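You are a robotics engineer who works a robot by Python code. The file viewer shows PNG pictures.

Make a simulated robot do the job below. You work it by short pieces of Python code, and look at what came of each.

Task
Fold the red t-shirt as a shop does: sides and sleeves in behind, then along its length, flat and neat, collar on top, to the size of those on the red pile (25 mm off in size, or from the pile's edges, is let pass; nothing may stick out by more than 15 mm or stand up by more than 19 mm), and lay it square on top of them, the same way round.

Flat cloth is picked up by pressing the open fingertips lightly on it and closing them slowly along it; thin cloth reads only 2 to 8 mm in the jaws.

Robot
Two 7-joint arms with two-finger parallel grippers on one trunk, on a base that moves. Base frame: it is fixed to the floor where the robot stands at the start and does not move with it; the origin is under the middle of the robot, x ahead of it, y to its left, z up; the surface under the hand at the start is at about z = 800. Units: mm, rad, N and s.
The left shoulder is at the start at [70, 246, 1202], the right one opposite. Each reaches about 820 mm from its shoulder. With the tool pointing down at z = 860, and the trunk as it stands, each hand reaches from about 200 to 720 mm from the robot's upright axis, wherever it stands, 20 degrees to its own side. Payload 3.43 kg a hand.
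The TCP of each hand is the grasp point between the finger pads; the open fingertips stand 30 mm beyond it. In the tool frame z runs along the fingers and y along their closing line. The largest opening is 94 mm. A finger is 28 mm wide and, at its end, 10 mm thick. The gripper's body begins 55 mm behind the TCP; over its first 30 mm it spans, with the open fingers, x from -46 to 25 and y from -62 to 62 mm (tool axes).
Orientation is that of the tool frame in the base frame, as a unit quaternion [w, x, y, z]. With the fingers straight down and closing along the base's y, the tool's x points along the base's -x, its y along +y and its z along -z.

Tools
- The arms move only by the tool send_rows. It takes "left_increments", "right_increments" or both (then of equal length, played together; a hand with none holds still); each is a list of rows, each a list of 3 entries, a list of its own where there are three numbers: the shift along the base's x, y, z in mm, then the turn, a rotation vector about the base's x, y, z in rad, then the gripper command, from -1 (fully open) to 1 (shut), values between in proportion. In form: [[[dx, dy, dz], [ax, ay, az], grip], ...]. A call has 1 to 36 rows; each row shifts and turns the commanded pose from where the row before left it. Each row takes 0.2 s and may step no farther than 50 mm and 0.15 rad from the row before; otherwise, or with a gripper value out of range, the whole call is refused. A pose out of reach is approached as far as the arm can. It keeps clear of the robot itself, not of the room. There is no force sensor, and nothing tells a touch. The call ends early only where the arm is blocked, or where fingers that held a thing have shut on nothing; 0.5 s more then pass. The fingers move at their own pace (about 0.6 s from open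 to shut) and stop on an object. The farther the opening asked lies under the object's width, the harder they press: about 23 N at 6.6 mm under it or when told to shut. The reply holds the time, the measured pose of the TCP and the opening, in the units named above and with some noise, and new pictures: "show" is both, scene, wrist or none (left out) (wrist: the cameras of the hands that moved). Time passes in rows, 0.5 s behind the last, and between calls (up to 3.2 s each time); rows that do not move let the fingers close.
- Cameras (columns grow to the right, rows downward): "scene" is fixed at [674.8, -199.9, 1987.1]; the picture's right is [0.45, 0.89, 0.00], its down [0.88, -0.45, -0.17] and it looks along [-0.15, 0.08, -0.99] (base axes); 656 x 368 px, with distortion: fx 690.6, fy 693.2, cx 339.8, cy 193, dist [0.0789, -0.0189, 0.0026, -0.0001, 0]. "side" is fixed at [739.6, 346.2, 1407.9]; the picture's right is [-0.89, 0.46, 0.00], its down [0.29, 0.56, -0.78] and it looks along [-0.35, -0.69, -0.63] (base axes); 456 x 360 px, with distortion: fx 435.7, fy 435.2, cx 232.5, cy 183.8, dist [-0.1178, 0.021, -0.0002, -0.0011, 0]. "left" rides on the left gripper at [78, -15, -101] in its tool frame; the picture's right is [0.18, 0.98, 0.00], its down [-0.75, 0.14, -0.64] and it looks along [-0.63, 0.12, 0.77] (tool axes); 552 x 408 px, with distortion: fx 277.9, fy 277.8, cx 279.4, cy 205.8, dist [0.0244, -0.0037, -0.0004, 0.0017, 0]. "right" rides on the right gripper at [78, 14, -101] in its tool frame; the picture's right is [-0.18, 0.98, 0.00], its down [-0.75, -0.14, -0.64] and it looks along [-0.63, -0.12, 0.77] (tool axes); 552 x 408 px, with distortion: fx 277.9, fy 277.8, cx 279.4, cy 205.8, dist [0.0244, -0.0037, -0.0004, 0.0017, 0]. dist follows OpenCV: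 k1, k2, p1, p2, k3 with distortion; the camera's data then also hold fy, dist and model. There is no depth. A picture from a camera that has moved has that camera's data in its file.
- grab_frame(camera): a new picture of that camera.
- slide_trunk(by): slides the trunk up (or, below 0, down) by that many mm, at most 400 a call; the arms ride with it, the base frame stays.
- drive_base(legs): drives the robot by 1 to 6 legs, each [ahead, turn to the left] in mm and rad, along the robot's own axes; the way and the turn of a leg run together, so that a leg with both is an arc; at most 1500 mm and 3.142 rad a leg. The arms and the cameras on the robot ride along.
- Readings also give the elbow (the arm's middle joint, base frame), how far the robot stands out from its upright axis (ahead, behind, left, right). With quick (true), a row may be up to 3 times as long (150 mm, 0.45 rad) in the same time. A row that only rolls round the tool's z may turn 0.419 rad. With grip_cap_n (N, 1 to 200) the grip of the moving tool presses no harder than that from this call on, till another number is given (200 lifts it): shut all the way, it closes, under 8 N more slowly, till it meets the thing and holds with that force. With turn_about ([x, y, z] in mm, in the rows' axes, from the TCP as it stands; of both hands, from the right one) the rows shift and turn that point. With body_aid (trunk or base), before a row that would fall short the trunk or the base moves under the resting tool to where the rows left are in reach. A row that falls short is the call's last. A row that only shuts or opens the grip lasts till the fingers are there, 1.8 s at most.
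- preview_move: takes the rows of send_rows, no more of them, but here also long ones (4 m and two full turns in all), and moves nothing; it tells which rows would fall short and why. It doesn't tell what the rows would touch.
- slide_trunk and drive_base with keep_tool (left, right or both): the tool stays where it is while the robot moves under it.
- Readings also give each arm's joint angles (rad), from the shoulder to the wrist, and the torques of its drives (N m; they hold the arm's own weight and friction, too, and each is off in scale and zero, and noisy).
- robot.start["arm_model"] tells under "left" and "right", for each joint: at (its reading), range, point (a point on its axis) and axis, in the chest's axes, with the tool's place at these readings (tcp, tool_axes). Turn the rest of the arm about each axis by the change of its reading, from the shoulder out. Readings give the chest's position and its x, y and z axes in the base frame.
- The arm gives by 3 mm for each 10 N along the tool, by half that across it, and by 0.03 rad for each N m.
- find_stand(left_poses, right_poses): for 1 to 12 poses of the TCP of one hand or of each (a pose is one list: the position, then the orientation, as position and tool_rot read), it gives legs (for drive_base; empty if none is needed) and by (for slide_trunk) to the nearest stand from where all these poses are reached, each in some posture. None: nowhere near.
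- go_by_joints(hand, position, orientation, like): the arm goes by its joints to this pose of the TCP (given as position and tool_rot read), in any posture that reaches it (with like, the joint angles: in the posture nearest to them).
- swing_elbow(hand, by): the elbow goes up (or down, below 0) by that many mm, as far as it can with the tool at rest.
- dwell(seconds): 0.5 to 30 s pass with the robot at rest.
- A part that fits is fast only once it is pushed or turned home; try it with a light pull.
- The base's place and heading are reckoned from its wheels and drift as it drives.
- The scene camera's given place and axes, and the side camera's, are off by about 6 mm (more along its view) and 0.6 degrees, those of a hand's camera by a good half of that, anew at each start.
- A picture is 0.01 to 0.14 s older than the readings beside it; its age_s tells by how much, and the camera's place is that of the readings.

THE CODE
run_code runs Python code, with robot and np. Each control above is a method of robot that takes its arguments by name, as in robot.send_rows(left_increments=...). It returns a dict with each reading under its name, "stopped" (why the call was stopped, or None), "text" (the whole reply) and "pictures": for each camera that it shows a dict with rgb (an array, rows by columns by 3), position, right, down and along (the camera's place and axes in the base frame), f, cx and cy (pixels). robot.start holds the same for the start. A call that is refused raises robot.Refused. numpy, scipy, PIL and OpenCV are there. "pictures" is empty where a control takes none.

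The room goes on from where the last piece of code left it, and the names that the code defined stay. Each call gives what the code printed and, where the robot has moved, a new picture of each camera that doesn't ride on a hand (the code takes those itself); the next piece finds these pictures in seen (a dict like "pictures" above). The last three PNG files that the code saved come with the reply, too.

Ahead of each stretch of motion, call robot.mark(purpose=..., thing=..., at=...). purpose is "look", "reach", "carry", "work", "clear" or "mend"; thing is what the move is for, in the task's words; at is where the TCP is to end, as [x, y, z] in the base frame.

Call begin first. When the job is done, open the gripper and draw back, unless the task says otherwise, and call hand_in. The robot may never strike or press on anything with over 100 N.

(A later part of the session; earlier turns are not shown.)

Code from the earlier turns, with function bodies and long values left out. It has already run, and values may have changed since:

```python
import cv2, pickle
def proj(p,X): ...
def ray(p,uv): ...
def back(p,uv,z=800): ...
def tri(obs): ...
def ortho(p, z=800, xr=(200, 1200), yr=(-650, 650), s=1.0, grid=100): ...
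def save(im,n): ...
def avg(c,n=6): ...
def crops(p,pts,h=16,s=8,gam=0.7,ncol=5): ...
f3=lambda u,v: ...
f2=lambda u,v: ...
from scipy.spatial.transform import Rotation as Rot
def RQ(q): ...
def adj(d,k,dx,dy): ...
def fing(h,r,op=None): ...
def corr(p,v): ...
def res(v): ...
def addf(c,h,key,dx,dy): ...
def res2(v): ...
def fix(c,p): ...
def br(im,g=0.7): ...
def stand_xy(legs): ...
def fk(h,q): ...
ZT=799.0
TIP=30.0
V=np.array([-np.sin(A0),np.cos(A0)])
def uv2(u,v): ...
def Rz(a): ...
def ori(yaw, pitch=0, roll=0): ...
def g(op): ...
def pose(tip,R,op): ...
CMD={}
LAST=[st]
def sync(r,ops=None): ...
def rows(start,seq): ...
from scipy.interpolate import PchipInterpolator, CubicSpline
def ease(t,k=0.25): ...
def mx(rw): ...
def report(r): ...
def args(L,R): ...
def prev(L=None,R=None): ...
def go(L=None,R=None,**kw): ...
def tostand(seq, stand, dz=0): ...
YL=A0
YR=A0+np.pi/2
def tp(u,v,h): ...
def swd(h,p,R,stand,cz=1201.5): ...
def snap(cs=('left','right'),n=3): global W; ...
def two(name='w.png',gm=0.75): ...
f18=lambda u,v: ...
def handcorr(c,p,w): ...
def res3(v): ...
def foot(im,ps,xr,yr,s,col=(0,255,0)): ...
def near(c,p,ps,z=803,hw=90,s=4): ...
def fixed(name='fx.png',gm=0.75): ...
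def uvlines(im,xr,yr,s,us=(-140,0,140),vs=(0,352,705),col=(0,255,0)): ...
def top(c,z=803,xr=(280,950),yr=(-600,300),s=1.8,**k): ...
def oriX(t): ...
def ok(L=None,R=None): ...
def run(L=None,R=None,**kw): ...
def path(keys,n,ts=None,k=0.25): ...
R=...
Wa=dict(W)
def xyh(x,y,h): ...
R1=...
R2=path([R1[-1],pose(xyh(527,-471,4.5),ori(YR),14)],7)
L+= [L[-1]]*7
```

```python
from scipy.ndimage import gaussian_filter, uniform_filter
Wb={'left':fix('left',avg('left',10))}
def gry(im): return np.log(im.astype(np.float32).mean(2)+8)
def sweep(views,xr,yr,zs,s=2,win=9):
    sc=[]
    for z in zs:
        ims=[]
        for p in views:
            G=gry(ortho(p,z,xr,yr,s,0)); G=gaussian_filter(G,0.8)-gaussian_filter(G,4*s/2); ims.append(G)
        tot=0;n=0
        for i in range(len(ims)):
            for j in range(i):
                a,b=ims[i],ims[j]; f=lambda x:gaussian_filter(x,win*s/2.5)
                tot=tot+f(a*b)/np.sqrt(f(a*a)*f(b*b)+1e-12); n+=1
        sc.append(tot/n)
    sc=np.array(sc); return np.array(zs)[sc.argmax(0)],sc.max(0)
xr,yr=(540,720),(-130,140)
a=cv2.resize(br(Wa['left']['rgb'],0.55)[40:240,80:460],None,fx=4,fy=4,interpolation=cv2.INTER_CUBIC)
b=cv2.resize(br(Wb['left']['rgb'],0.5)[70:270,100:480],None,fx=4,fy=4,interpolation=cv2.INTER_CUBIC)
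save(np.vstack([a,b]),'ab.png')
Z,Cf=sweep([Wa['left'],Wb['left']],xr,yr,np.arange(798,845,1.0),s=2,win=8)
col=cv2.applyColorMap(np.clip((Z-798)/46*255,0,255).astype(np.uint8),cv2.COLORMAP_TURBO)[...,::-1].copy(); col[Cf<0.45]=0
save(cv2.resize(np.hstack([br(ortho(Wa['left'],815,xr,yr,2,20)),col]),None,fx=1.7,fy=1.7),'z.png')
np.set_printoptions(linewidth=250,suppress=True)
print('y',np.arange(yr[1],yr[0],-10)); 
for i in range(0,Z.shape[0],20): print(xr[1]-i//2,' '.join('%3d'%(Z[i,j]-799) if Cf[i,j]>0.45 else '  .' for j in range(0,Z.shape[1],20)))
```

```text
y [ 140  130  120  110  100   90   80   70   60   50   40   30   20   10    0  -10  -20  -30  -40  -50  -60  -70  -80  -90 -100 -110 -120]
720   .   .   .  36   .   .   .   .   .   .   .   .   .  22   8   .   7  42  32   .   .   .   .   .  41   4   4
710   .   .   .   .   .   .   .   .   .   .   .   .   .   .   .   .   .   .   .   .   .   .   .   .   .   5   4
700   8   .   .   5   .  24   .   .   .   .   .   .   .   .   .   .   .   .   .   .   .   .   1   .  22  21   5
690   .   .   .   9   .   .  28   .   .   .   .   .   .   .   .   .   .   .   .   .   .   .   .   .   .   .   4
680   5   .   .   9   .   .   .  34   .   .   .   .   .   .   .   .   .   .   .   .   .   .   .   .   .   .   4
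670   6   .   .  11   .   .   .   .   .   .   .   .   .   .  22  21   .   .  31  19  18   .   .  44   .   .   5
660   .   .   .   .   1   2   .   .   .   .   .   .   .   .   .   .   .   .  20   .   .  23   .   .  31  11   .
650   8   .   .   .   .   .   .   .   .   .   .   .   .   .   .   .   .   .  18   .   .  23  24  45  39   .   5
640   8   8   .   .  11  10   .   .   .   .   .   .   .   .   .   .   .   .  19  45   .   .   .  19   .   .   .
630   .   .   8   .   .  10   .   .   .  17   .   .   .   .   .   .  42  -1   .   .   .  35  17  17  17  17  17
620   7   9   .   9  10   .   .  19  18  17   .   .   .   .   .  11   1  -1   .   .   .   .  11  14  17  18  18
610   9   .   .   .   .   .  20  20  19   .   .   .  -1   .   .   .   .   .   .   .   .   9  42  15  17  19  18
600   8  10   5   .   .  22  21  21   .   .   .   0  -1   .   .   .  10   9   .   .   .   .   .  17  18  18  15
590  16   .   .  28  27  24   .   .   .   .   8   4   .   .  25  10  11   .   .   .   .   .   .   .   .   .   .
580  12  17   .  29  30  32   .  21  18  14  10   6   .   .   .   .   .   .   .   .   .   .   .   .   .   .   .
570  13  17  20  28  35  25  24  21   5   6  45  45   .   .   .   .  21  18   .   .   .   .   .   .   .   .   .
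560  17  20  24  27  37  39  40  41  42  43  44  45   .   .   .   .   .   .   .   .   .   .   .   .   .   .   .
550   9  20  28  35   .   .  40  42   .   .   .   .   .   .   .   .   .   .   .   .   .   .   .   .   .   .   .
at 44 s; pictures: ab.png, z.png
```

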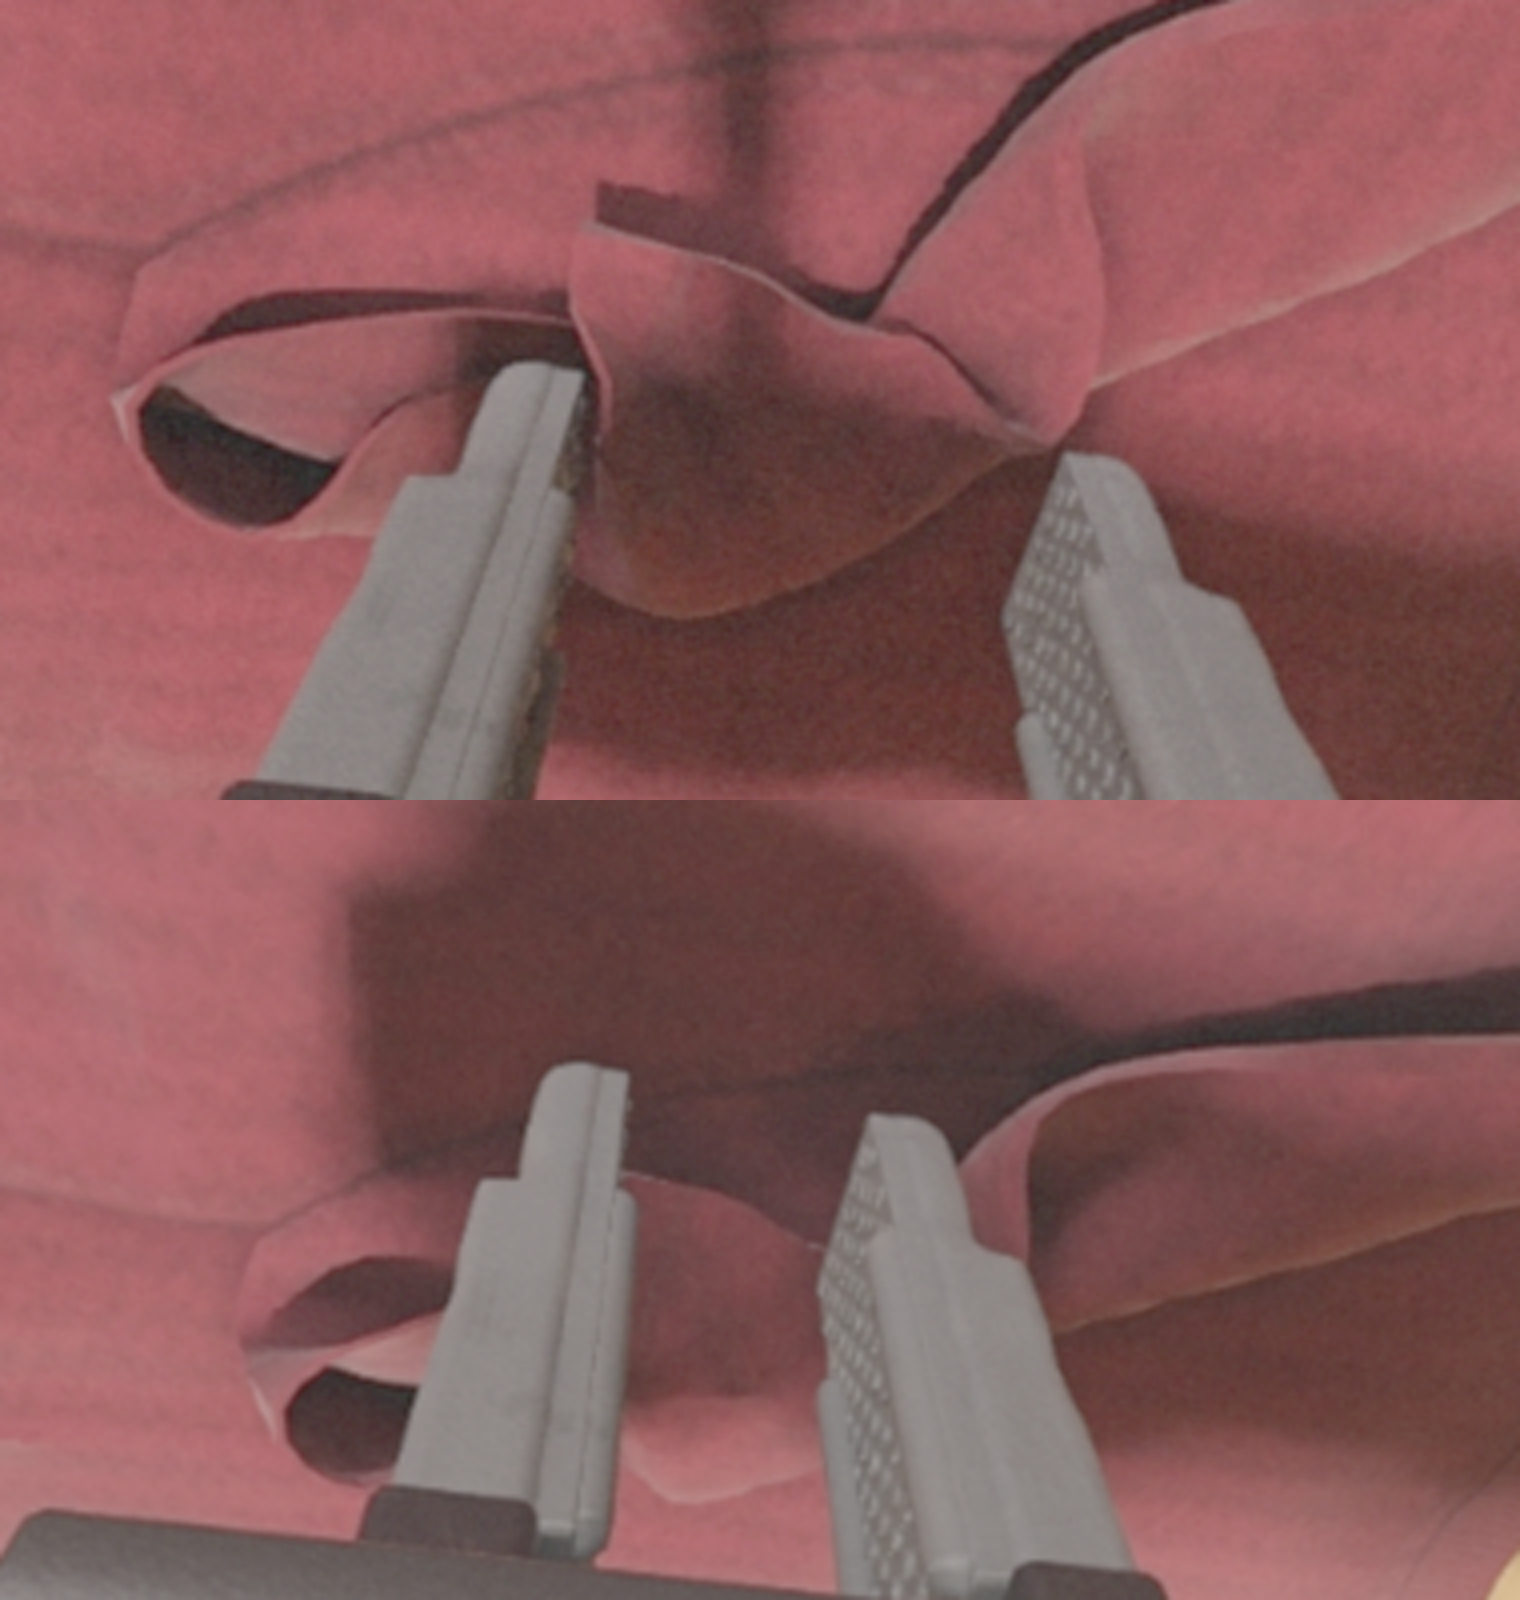

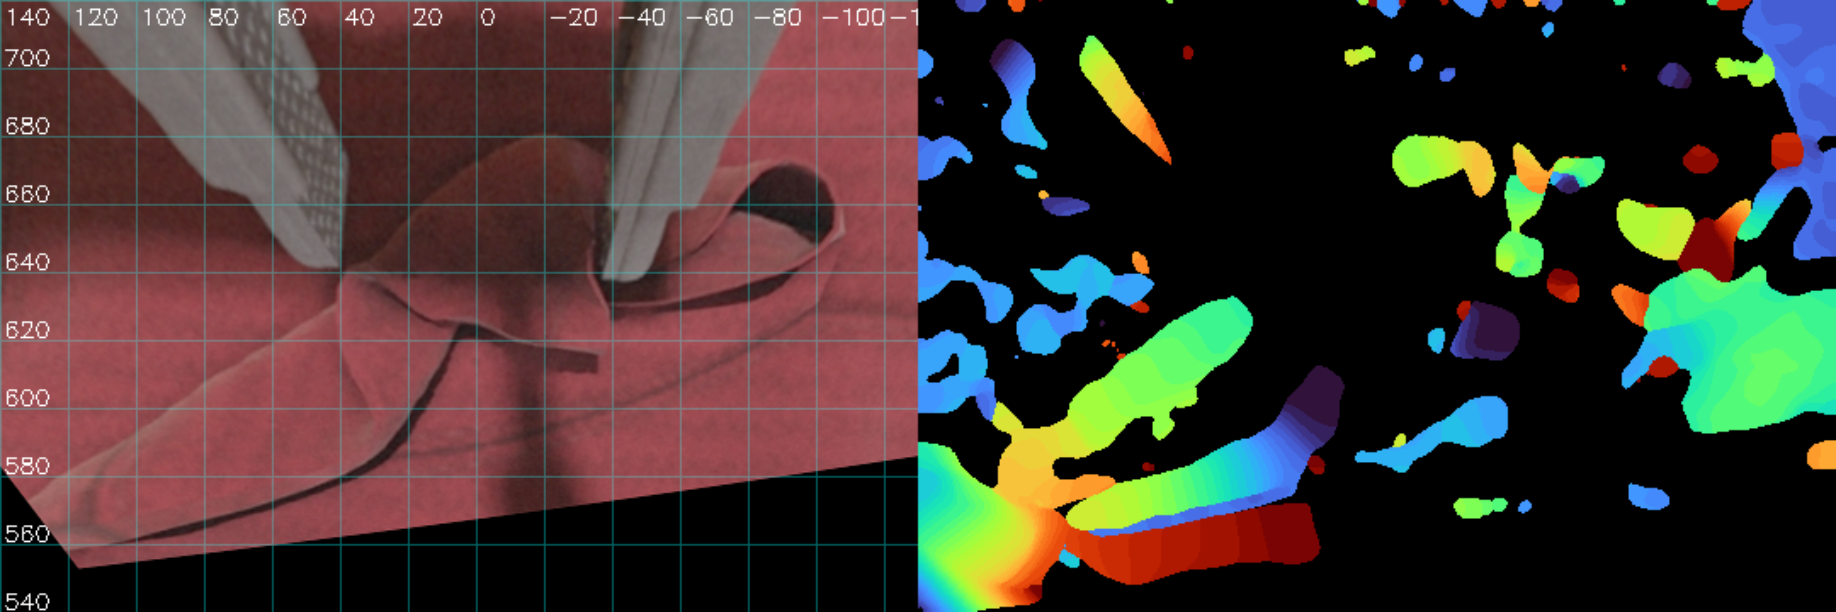

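```python
fa=lambda u,v:((u+.5)/4-.5+80,(v+.5)/4-.5+40); fb=lambda u,v:((u+.5)/4-.5+100,(v-800+.5)/4-.5+70)
def T(a,b,n): 
    X,e=tri([(Wa['left'],fa(*a)),(Wb['left'],fb(*b))]); print(n,np.round(X-[0,0,799],1),e)
T((725,262),(725,1195),'tip edge kink'); T((145,265),(245,1245),'pit'); T((110,400),(272,1440),'slo'); T((1080,90),(1040,1105),'strip'); T((690,620),(690,1502),'crease'); T((835,320),(815,1245),'edge2')
# tip ray from view A, and where it falls in view B for several heights
imb=b.copy()
for h in range(10,46,5):
    X=back(Wa['left'],fa(585,222),799+h)[0]; q=(proj(Wb['left'],X)-[100,70]+.5)*4; cv2.circle(imb,tuple(q.round().astype(int).tolist()),3,(0,255,0),-1); cv2.putText(imb,str(h),(int(q[0])-30,int(q[1])),0,.5,(0,255,255)); print(h,np.round(X))
    X=back(Wa['left'],fa(650,240),799+h)[0]; q=(proj(Wb['left'],X)-[100,70]+.5)*4; cv2.circle(imb,tuple(q.round().astype(int).tolist()),3,(255,255,0),-1)
save(imb,'b.png')
sd=fix('side',avg('side',10)); save(cv2.resize(br(sd['rgb'][260:360,120:270],0.5),None,fx=8,fy=8,interpolation=cv2.INTER_CUBIC),'side3.png')
```

```text
tip edge kink [625.8 -19.4  -7. ] [array([-3.7,  0.6]), array([ 3.3, -0.5])]
pit [630.3 -99.7  18.2] [array([-2.7,  0.5]), array([ 2.1, -0.7])]
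slo [632.  -84.4  59.8] [array([-0.7,  0.2]), array([ 0.5, -0.2])]
strip [592.3  27.    9.2] [array([-5.9,  1. ]), array([ 5.2, -0.3])]
crease [677.3 -19.2  23.1] [array([-3.6,  0.7]), array([ 3.1, -0.6])]
edge2 [631.8  -0.9  -2.8] [array([-4.7,  0.7]), array([ 4.1, -0.4])]
10 [618. -38. 809.]
15 [616. -37. 814.]
20 [615. -37. 819.]
25 [614. -36. 824.]
30 [613. -35. 829.]
35 [611. -35. 834.]
40 [610. -34. 839.]
45 [609. -33. 844.]
at 44 s; pictures: b.png, side3.png
```

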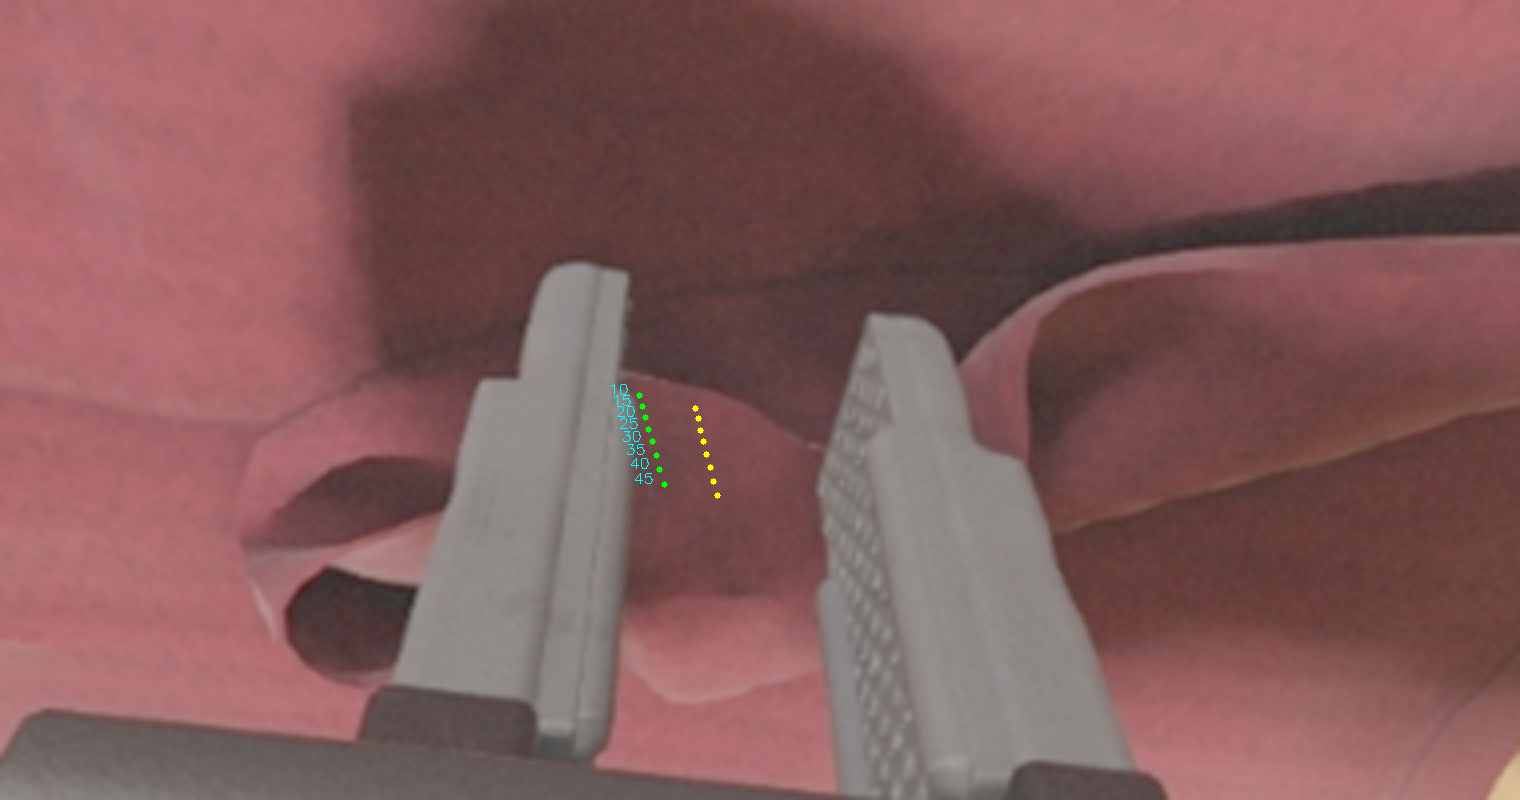

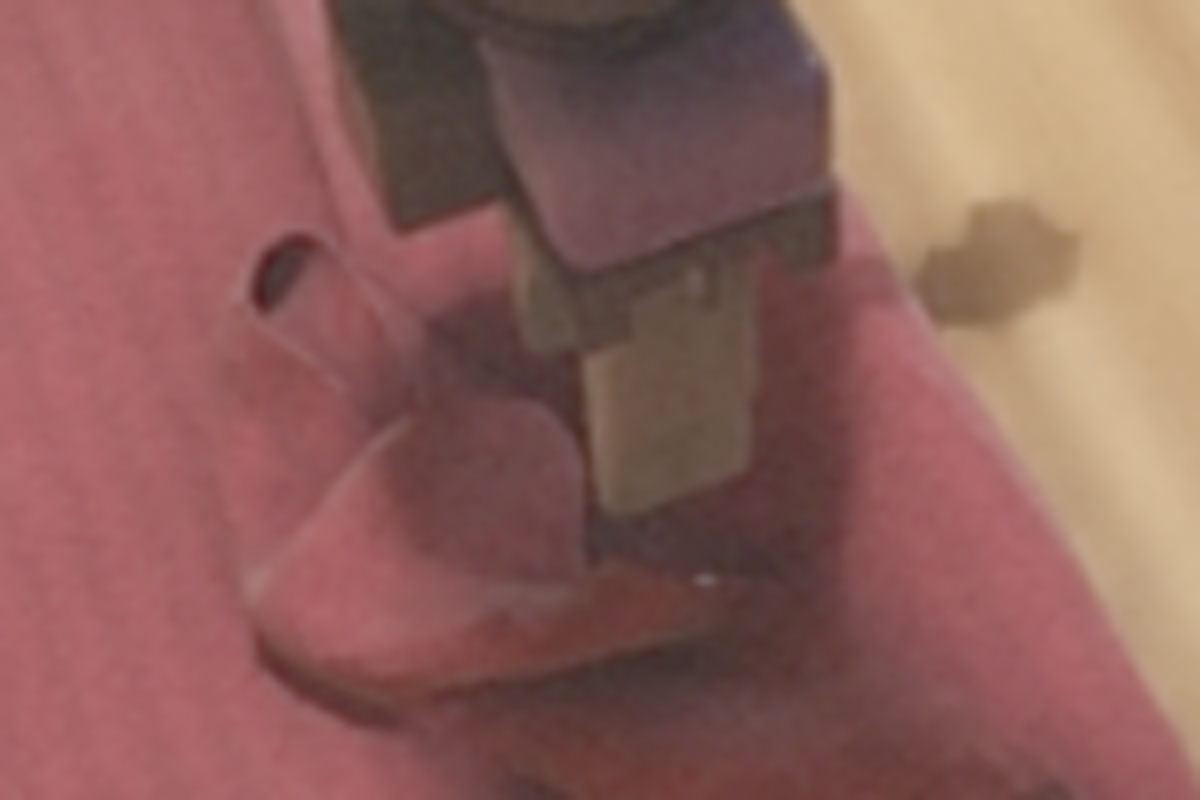

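```python
fs=lambda u,v:((u+.5)/8-.5+120,(v+.5)/8-.5+260)
F=fing('left',LAST[-1])
for k,uv in [((-1,1,10),(612,516)),((1,1,10),(750,470))]:
    print(k,np.round(F[k]),np.round((proj(sd,F[k])-[120,260]+.5)*8),uv, np.round(back(sd,fs(*uv),F[k][2])[0]-F[k],1))
def T2(a,b,n): 
    X,e=tri([(sd,fs(*a)),(Wb['left'],fb(*b))]); print(n,np.round(X-[0,0,799],1),e)
T2((550,402),(610,1168),'tip'); T2((578,445),(725,1195),'kink'); T2((585,570),(850,1262),'edge2'); T2((708,578),(1060,1098),'strip'); T2((300,232),(285,1420),'slo'); T2((250,595),(690,1502),'crease')
sc=fix('scene',avg('scene',8)); save(cv2.resize(br(sc['rgb'][200:300,350:480],0.5),None,fx=10,fy=10,interpolation=cv2.INTER_CUBIC),'sc.png')
```

```text
(-1, 1, 10) [610.  -4. 837.] [624. 518.] (612, 516) [ 1.9 -1.3  0. ]
(1, 1, 10) [582.  -2. 837.] [761. 465.] (750, 470) [2.3 0.2 0. ]
tip [607.6 -43.9  21. ] [array([0.8, 0.5]), array([-2. ,  1.5])]
kink [607.3 -27.   27. ] [array([1.6, 0.9]), array([-3.7,  2.9])]
edge2 [617.8  -3.9  24. ] [array([0.7, 0.4]), array([-1.6,  1.2])]
strip [591.7  14.8  25.8] [array([6.1, 1.3]), array([-12.9,  11.8])]
slo [642.1 -88.1  46.5] [array([0.1, 0.2]), array([-0.5,  0.2])]
crease [676.5 -24.1  27.3] [array([1.4, 1.2]), array([-3.1,  2.2])]
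at 44 s; pictures: sc.png
```

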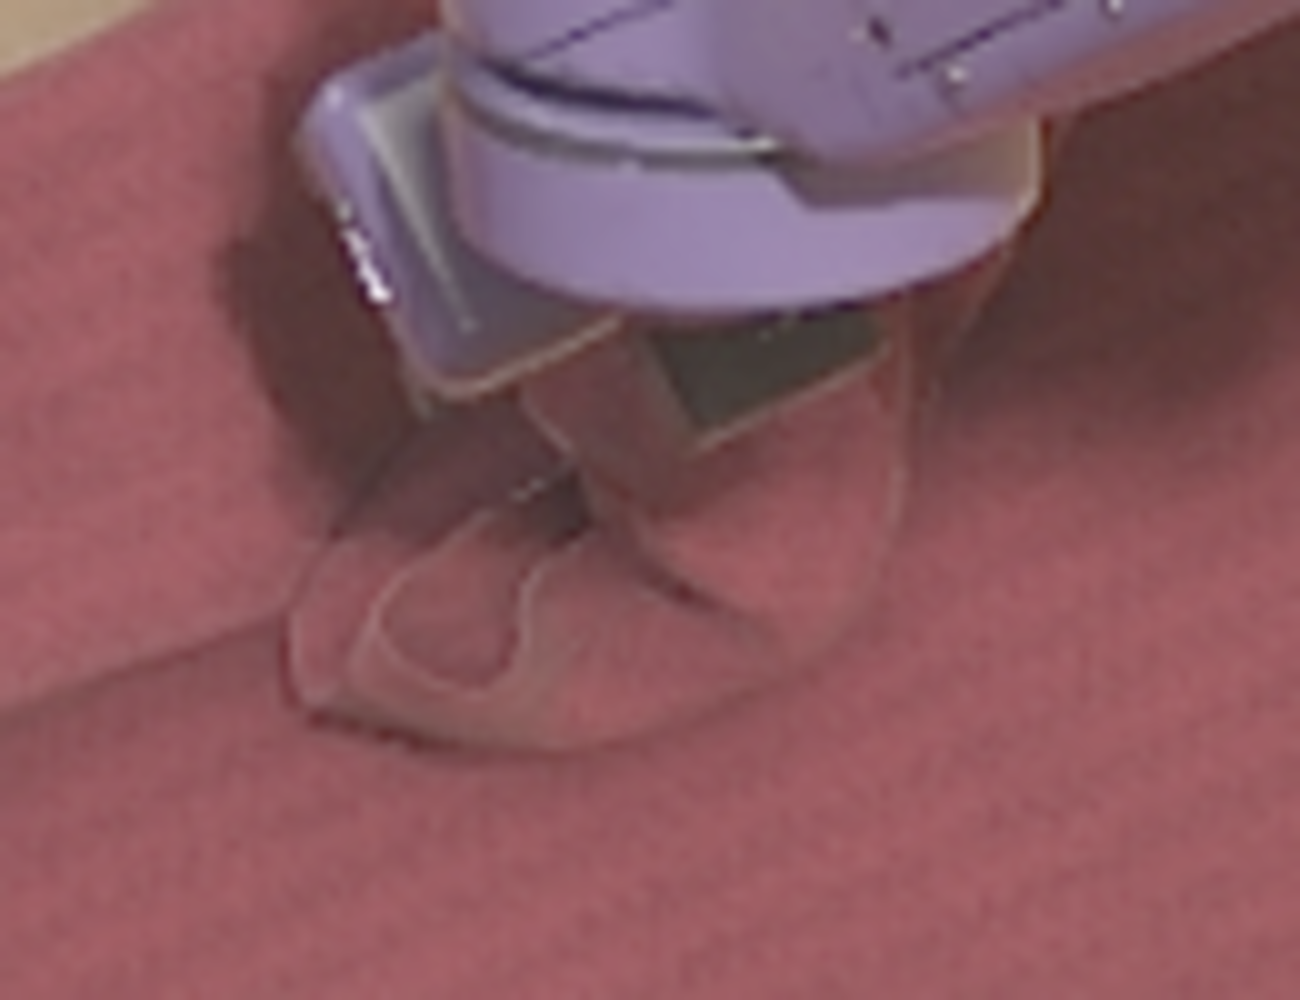

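```python
yl=-0.2
L1=path([CMD['left'],pose(xyh(603,-23,39),ori(yl),60),pose(xyh(611,-22,16),ori(yl),60)],7,ts=[0,.5,1])
L2=[pose(xyh(611+0.4*(i+1),-22,16),ori(yl),60*(1-(i+1)/7)) for i in range(7)]; L2.append(L2[-1])
R=path([CMD['right'],pose(xyh(530,-471,30),ori(YR),14),pose(xyh(640,-478,75),ori(YR),22),pose(xyh(830,-488,55),ori(YR),32)],15,ts=[0,.15,.48,1])
robot.mark(purpose='mend',thing='red t-shirt: near sleeve tip lies turned back',at=L2[-1][0].tolist())
r=run(L1+L2,R)
snap(('left','right','scene','side')); two(); save(top('right',z=803,xr=(600,1050),yr=(-580,-200),s=2),'r.png')
```

```text
t 47.1 stopped None base [283.2, -17.7, -0.143] chest [281.6, -20.1, 1202.7]
left [614.0, -21.9, 844.9] err [ 0.2  0.1 -0.1] roterr [-0.    -0.004  0.004] open 4.3 q [2.18, -0.18, 0.55, 2.087, -1.14, -0.428, 1.752] tau [10.41, 4.91, 2.92, -1.74, 0.07, 0.01, 0.04] elb [620.0, 111.0, 1343.0]
right [829.7, -487.6, 883.6] err [-0.3  0.4 -0.4] roterr [-0.001  0.004 -0.001] open 30.0 q [1.878, 0.461, 0.309, 1.03, -0.262, -1.084, -1.37] tau [18.43, -2.39, 2.71, -5.71, 0.01, 0.06, 0.0] elb [553.0, -431.0, 1256.0]
at 47 s; pictures: scene, side, w.png, r.png
```

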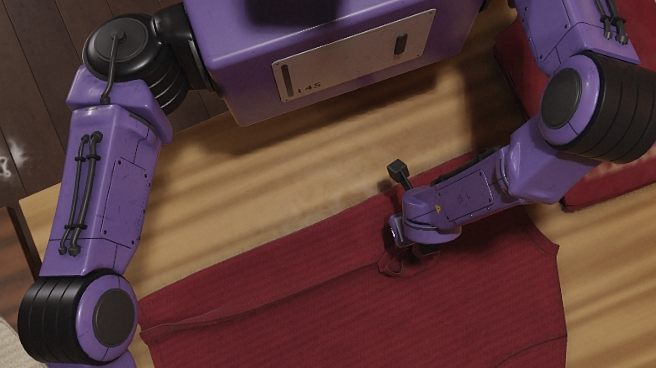

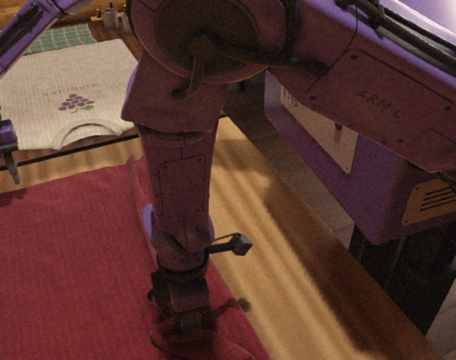

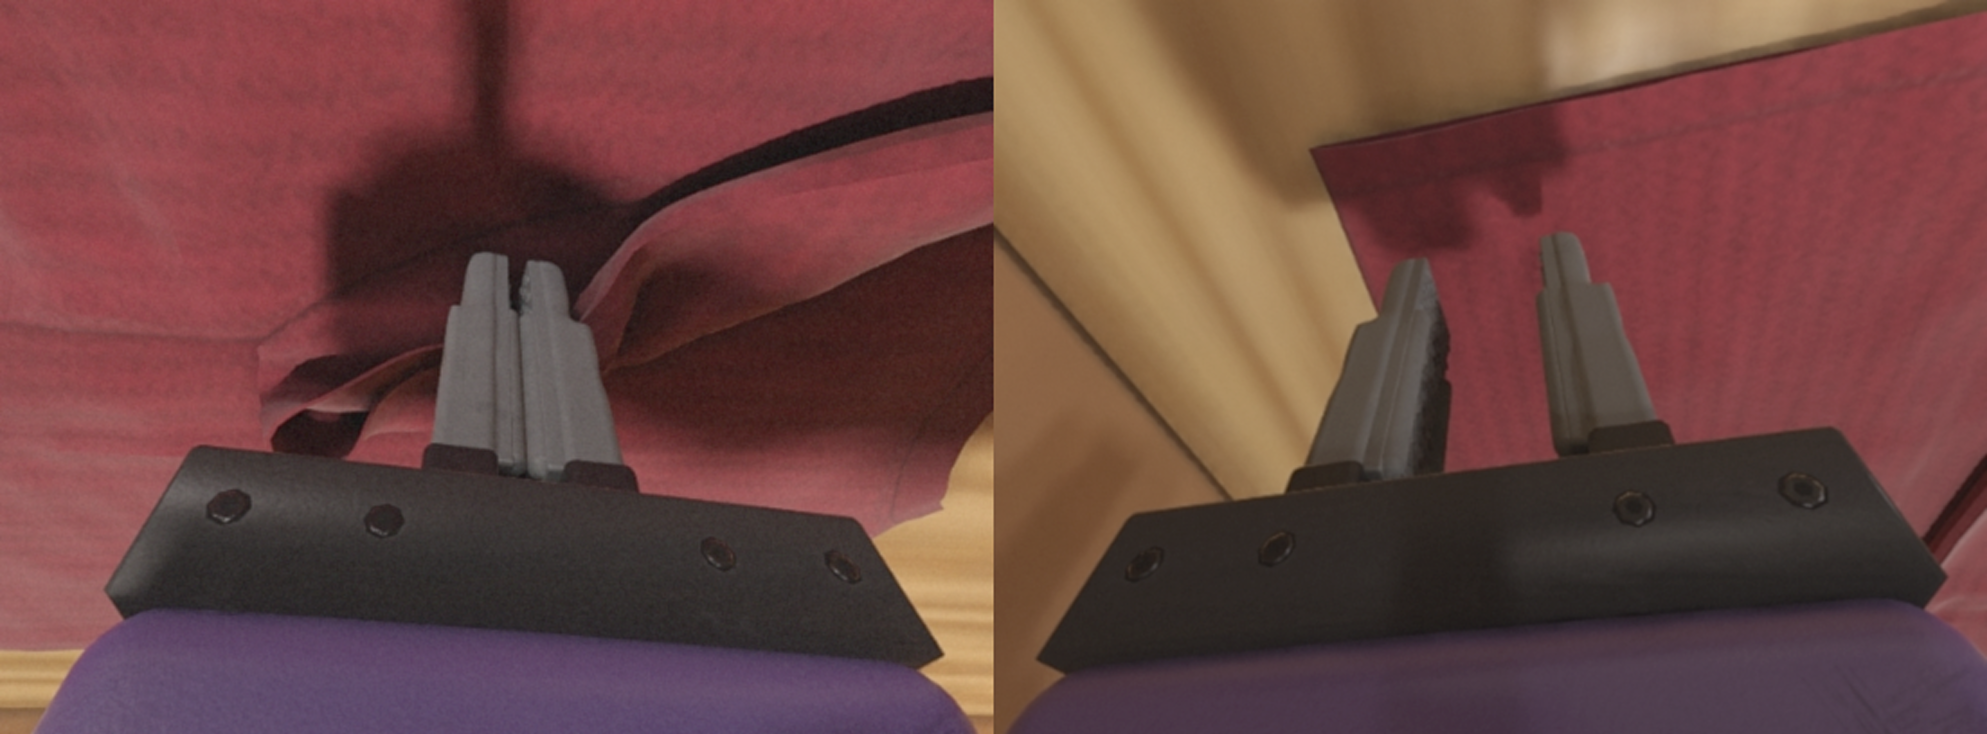

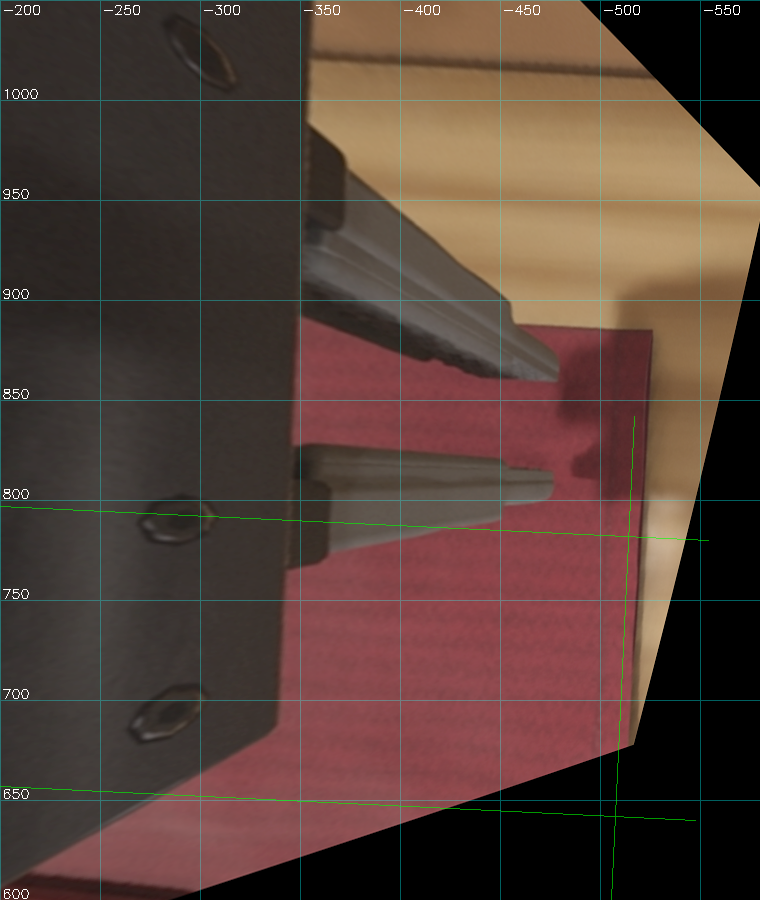

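```python
def oriXL(t,lean): # closing across the shirt; lean>0: wrist toward +v
    return Rot.from_rotvec(np.r_[-t*V,0])*ori(YR,-lean)
print(oriXL(0,0.25).apply([0,0,1]))
L=path([CMD['left'],pose(xyh(632,-17,48),ori(-0.15,-0.2),0),pose(xyh(680,0,58),ori(-0.08,-0.5),0),pose(xyh(722,18,24),ori(0,-0.85),0)],10,ts=[0,.28,.63,1])
R=path([CMD['right'],pose(xyh(864,-497,25),oriXL(0,0.25),33)],5); R+=[R[-1]]*5
robot.mark(purpose='mend',thing='red t-shirt: near sleeve tip lies turned back',at=L[-1][0].tolist())
r=run(L,R)
snap(('left','right','scene','side')); two(); save(top('scene'),'t.png')
```

```text
[-0.01172256 -0.24712608 -0.96891242]
t 49.8 stopped None base [283.2, -17.7, -0.143] chest [281.4, -20.1, 1202.4]
left [744.0, 18.1, 843.1] err [-0.5  0.1  0.3] roterr [-0.    -0.007 -0.   ] open 4.3 q [1.524, 0.131, 0.737, 0.932, 0.141, -1.913, 1.192] tau [16.42, 0.22, 4.65, -3.62, 0.44, -0.32, 0.08] elb [675.0, 189.0, 1167.0]
right [863.9, -489.5, 852.9] err [-0.5  0.1 -0.2] roterr [-0.001 -0.005 -0.002] open 33.0 q [1.705, 0.253, 0.218, 0.789, -0.332, -1.082, -1.223] tau [18.82, -0.76, 0.98, -6.73, -0.13, -0.09, 0.07] elb [585.0, -381.0, 1212.0]
at 50 s; pictures: scene, side, w.png, t.png
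```

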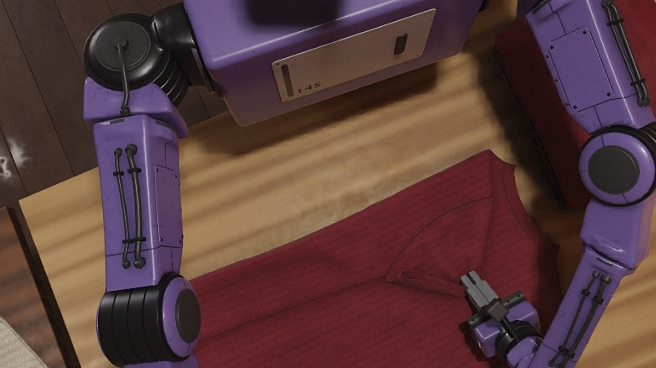

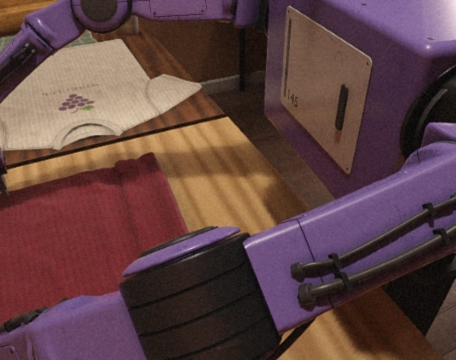

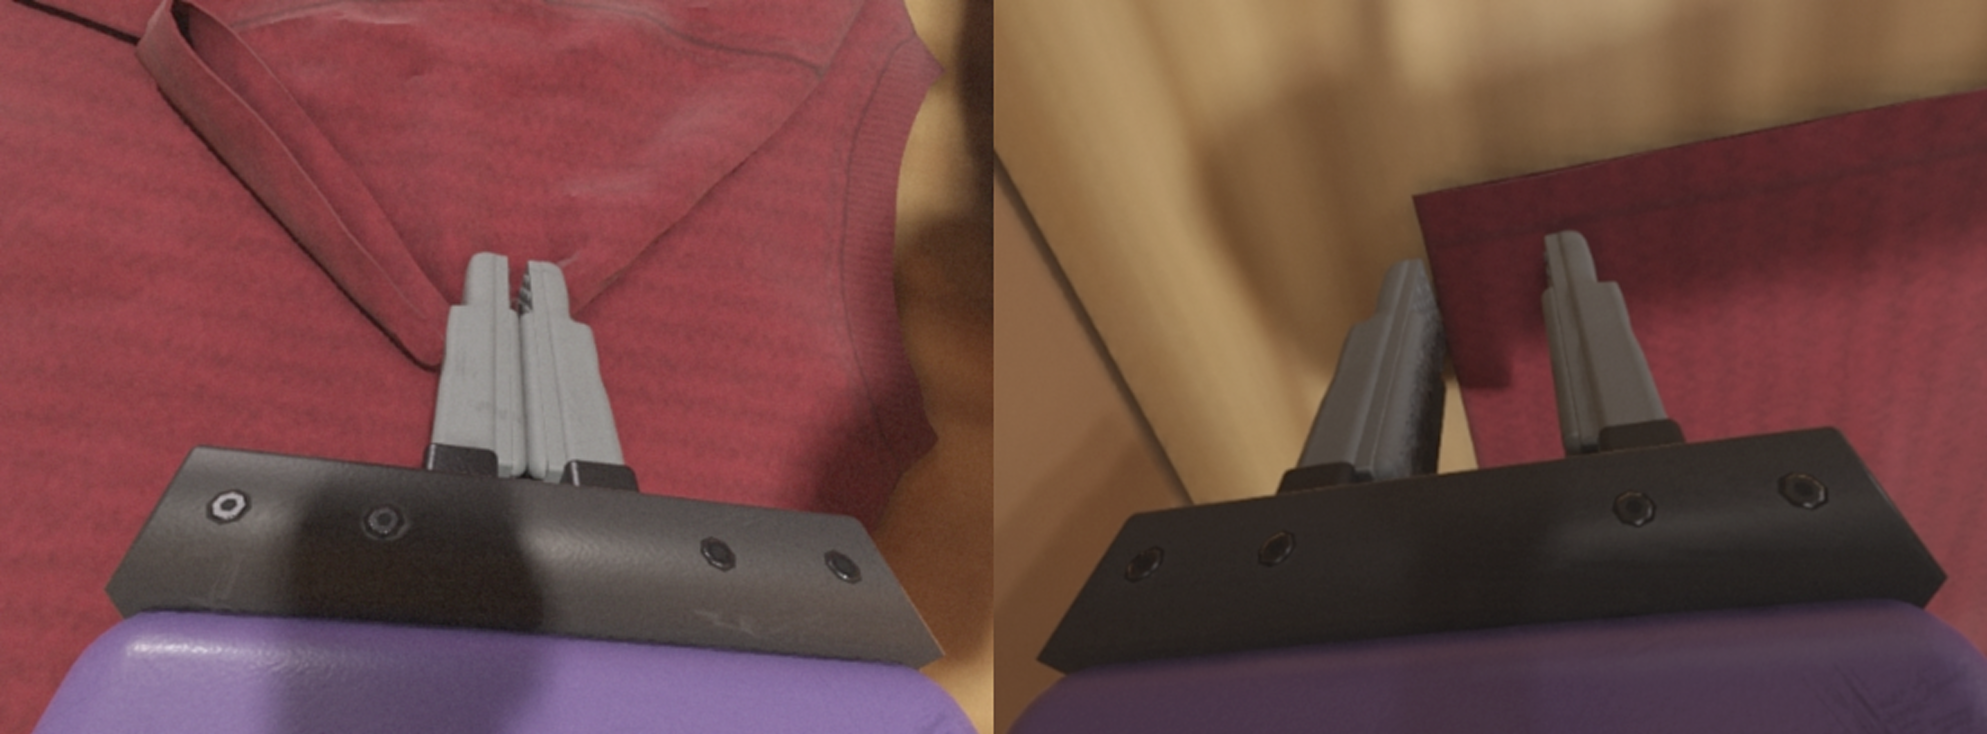

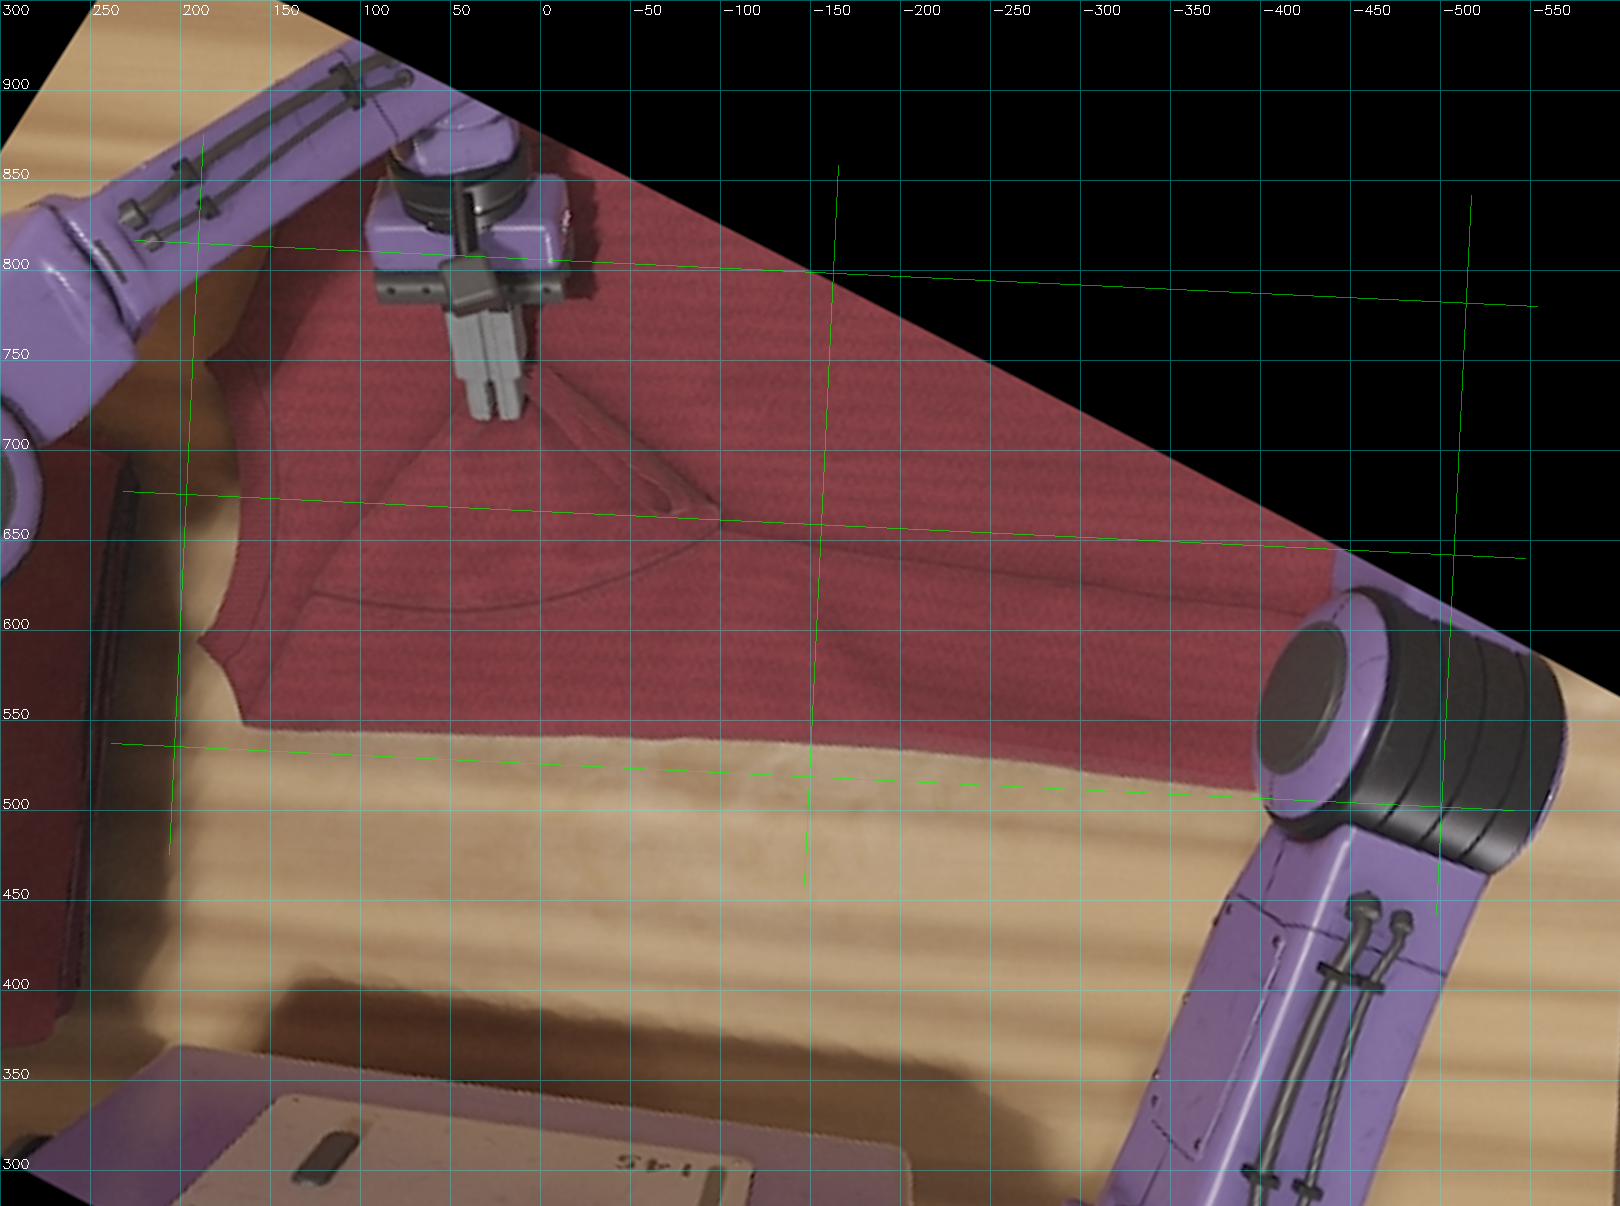

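```python
L=path([CMD['left'],pose(xyh(722,18,24),ori(0,-0.8),22),pose(xyh(740,16,40),ori(0,-0.55),34),pose(xyh(770,8,85),ori(YL,-0.1),36)],9,ts=[0,.25,.55,1],k=0.2)
robot.mark(purpose='clear',thing='red t-shirt: near sleeve',at=L[-1][0].tolist())
r=run(L)
snap(('left','right','scene','side')); two(); save(top('scene'),'t.png'); save(top('left',z=806,xr=(600,1150),yr=(-350,300),s=2),'l.png')
```

```text
t 52.3 stopped None base [283.3, -17.7, -0.143] chest [281.8, -20.0, 1202.2]
left [772.8, 7.8, 914.0] err [-0.2 -0.1  0.1] roterr [-0.004 -0.006  0.002] open 34.3 q [2.075, 0.234, 0.635, 1.67, -0.606, -1.012, 1.255] tau [15.1, 1.28, 5.21, -3.44, 0.07, 0.03, 0.06] elb [653.0, 225.0, 1320.0]
right [864.2, -489.3, 852.7] err [-0.2  0.3 -0.4] roterr [-0.001 -0.005 -0.002] open 33.0 q [1.705, 0.253, 0.218, 0.789, -0.332, -1.084, -1.223] tau [19.32, -0.7, 1.06, -6.56, -0.13, -0.11, 0.04] elb [585.0, -381.0, 1212.0]
at 52 s; pictures: scene, side, w.png, t.png, l.png
```

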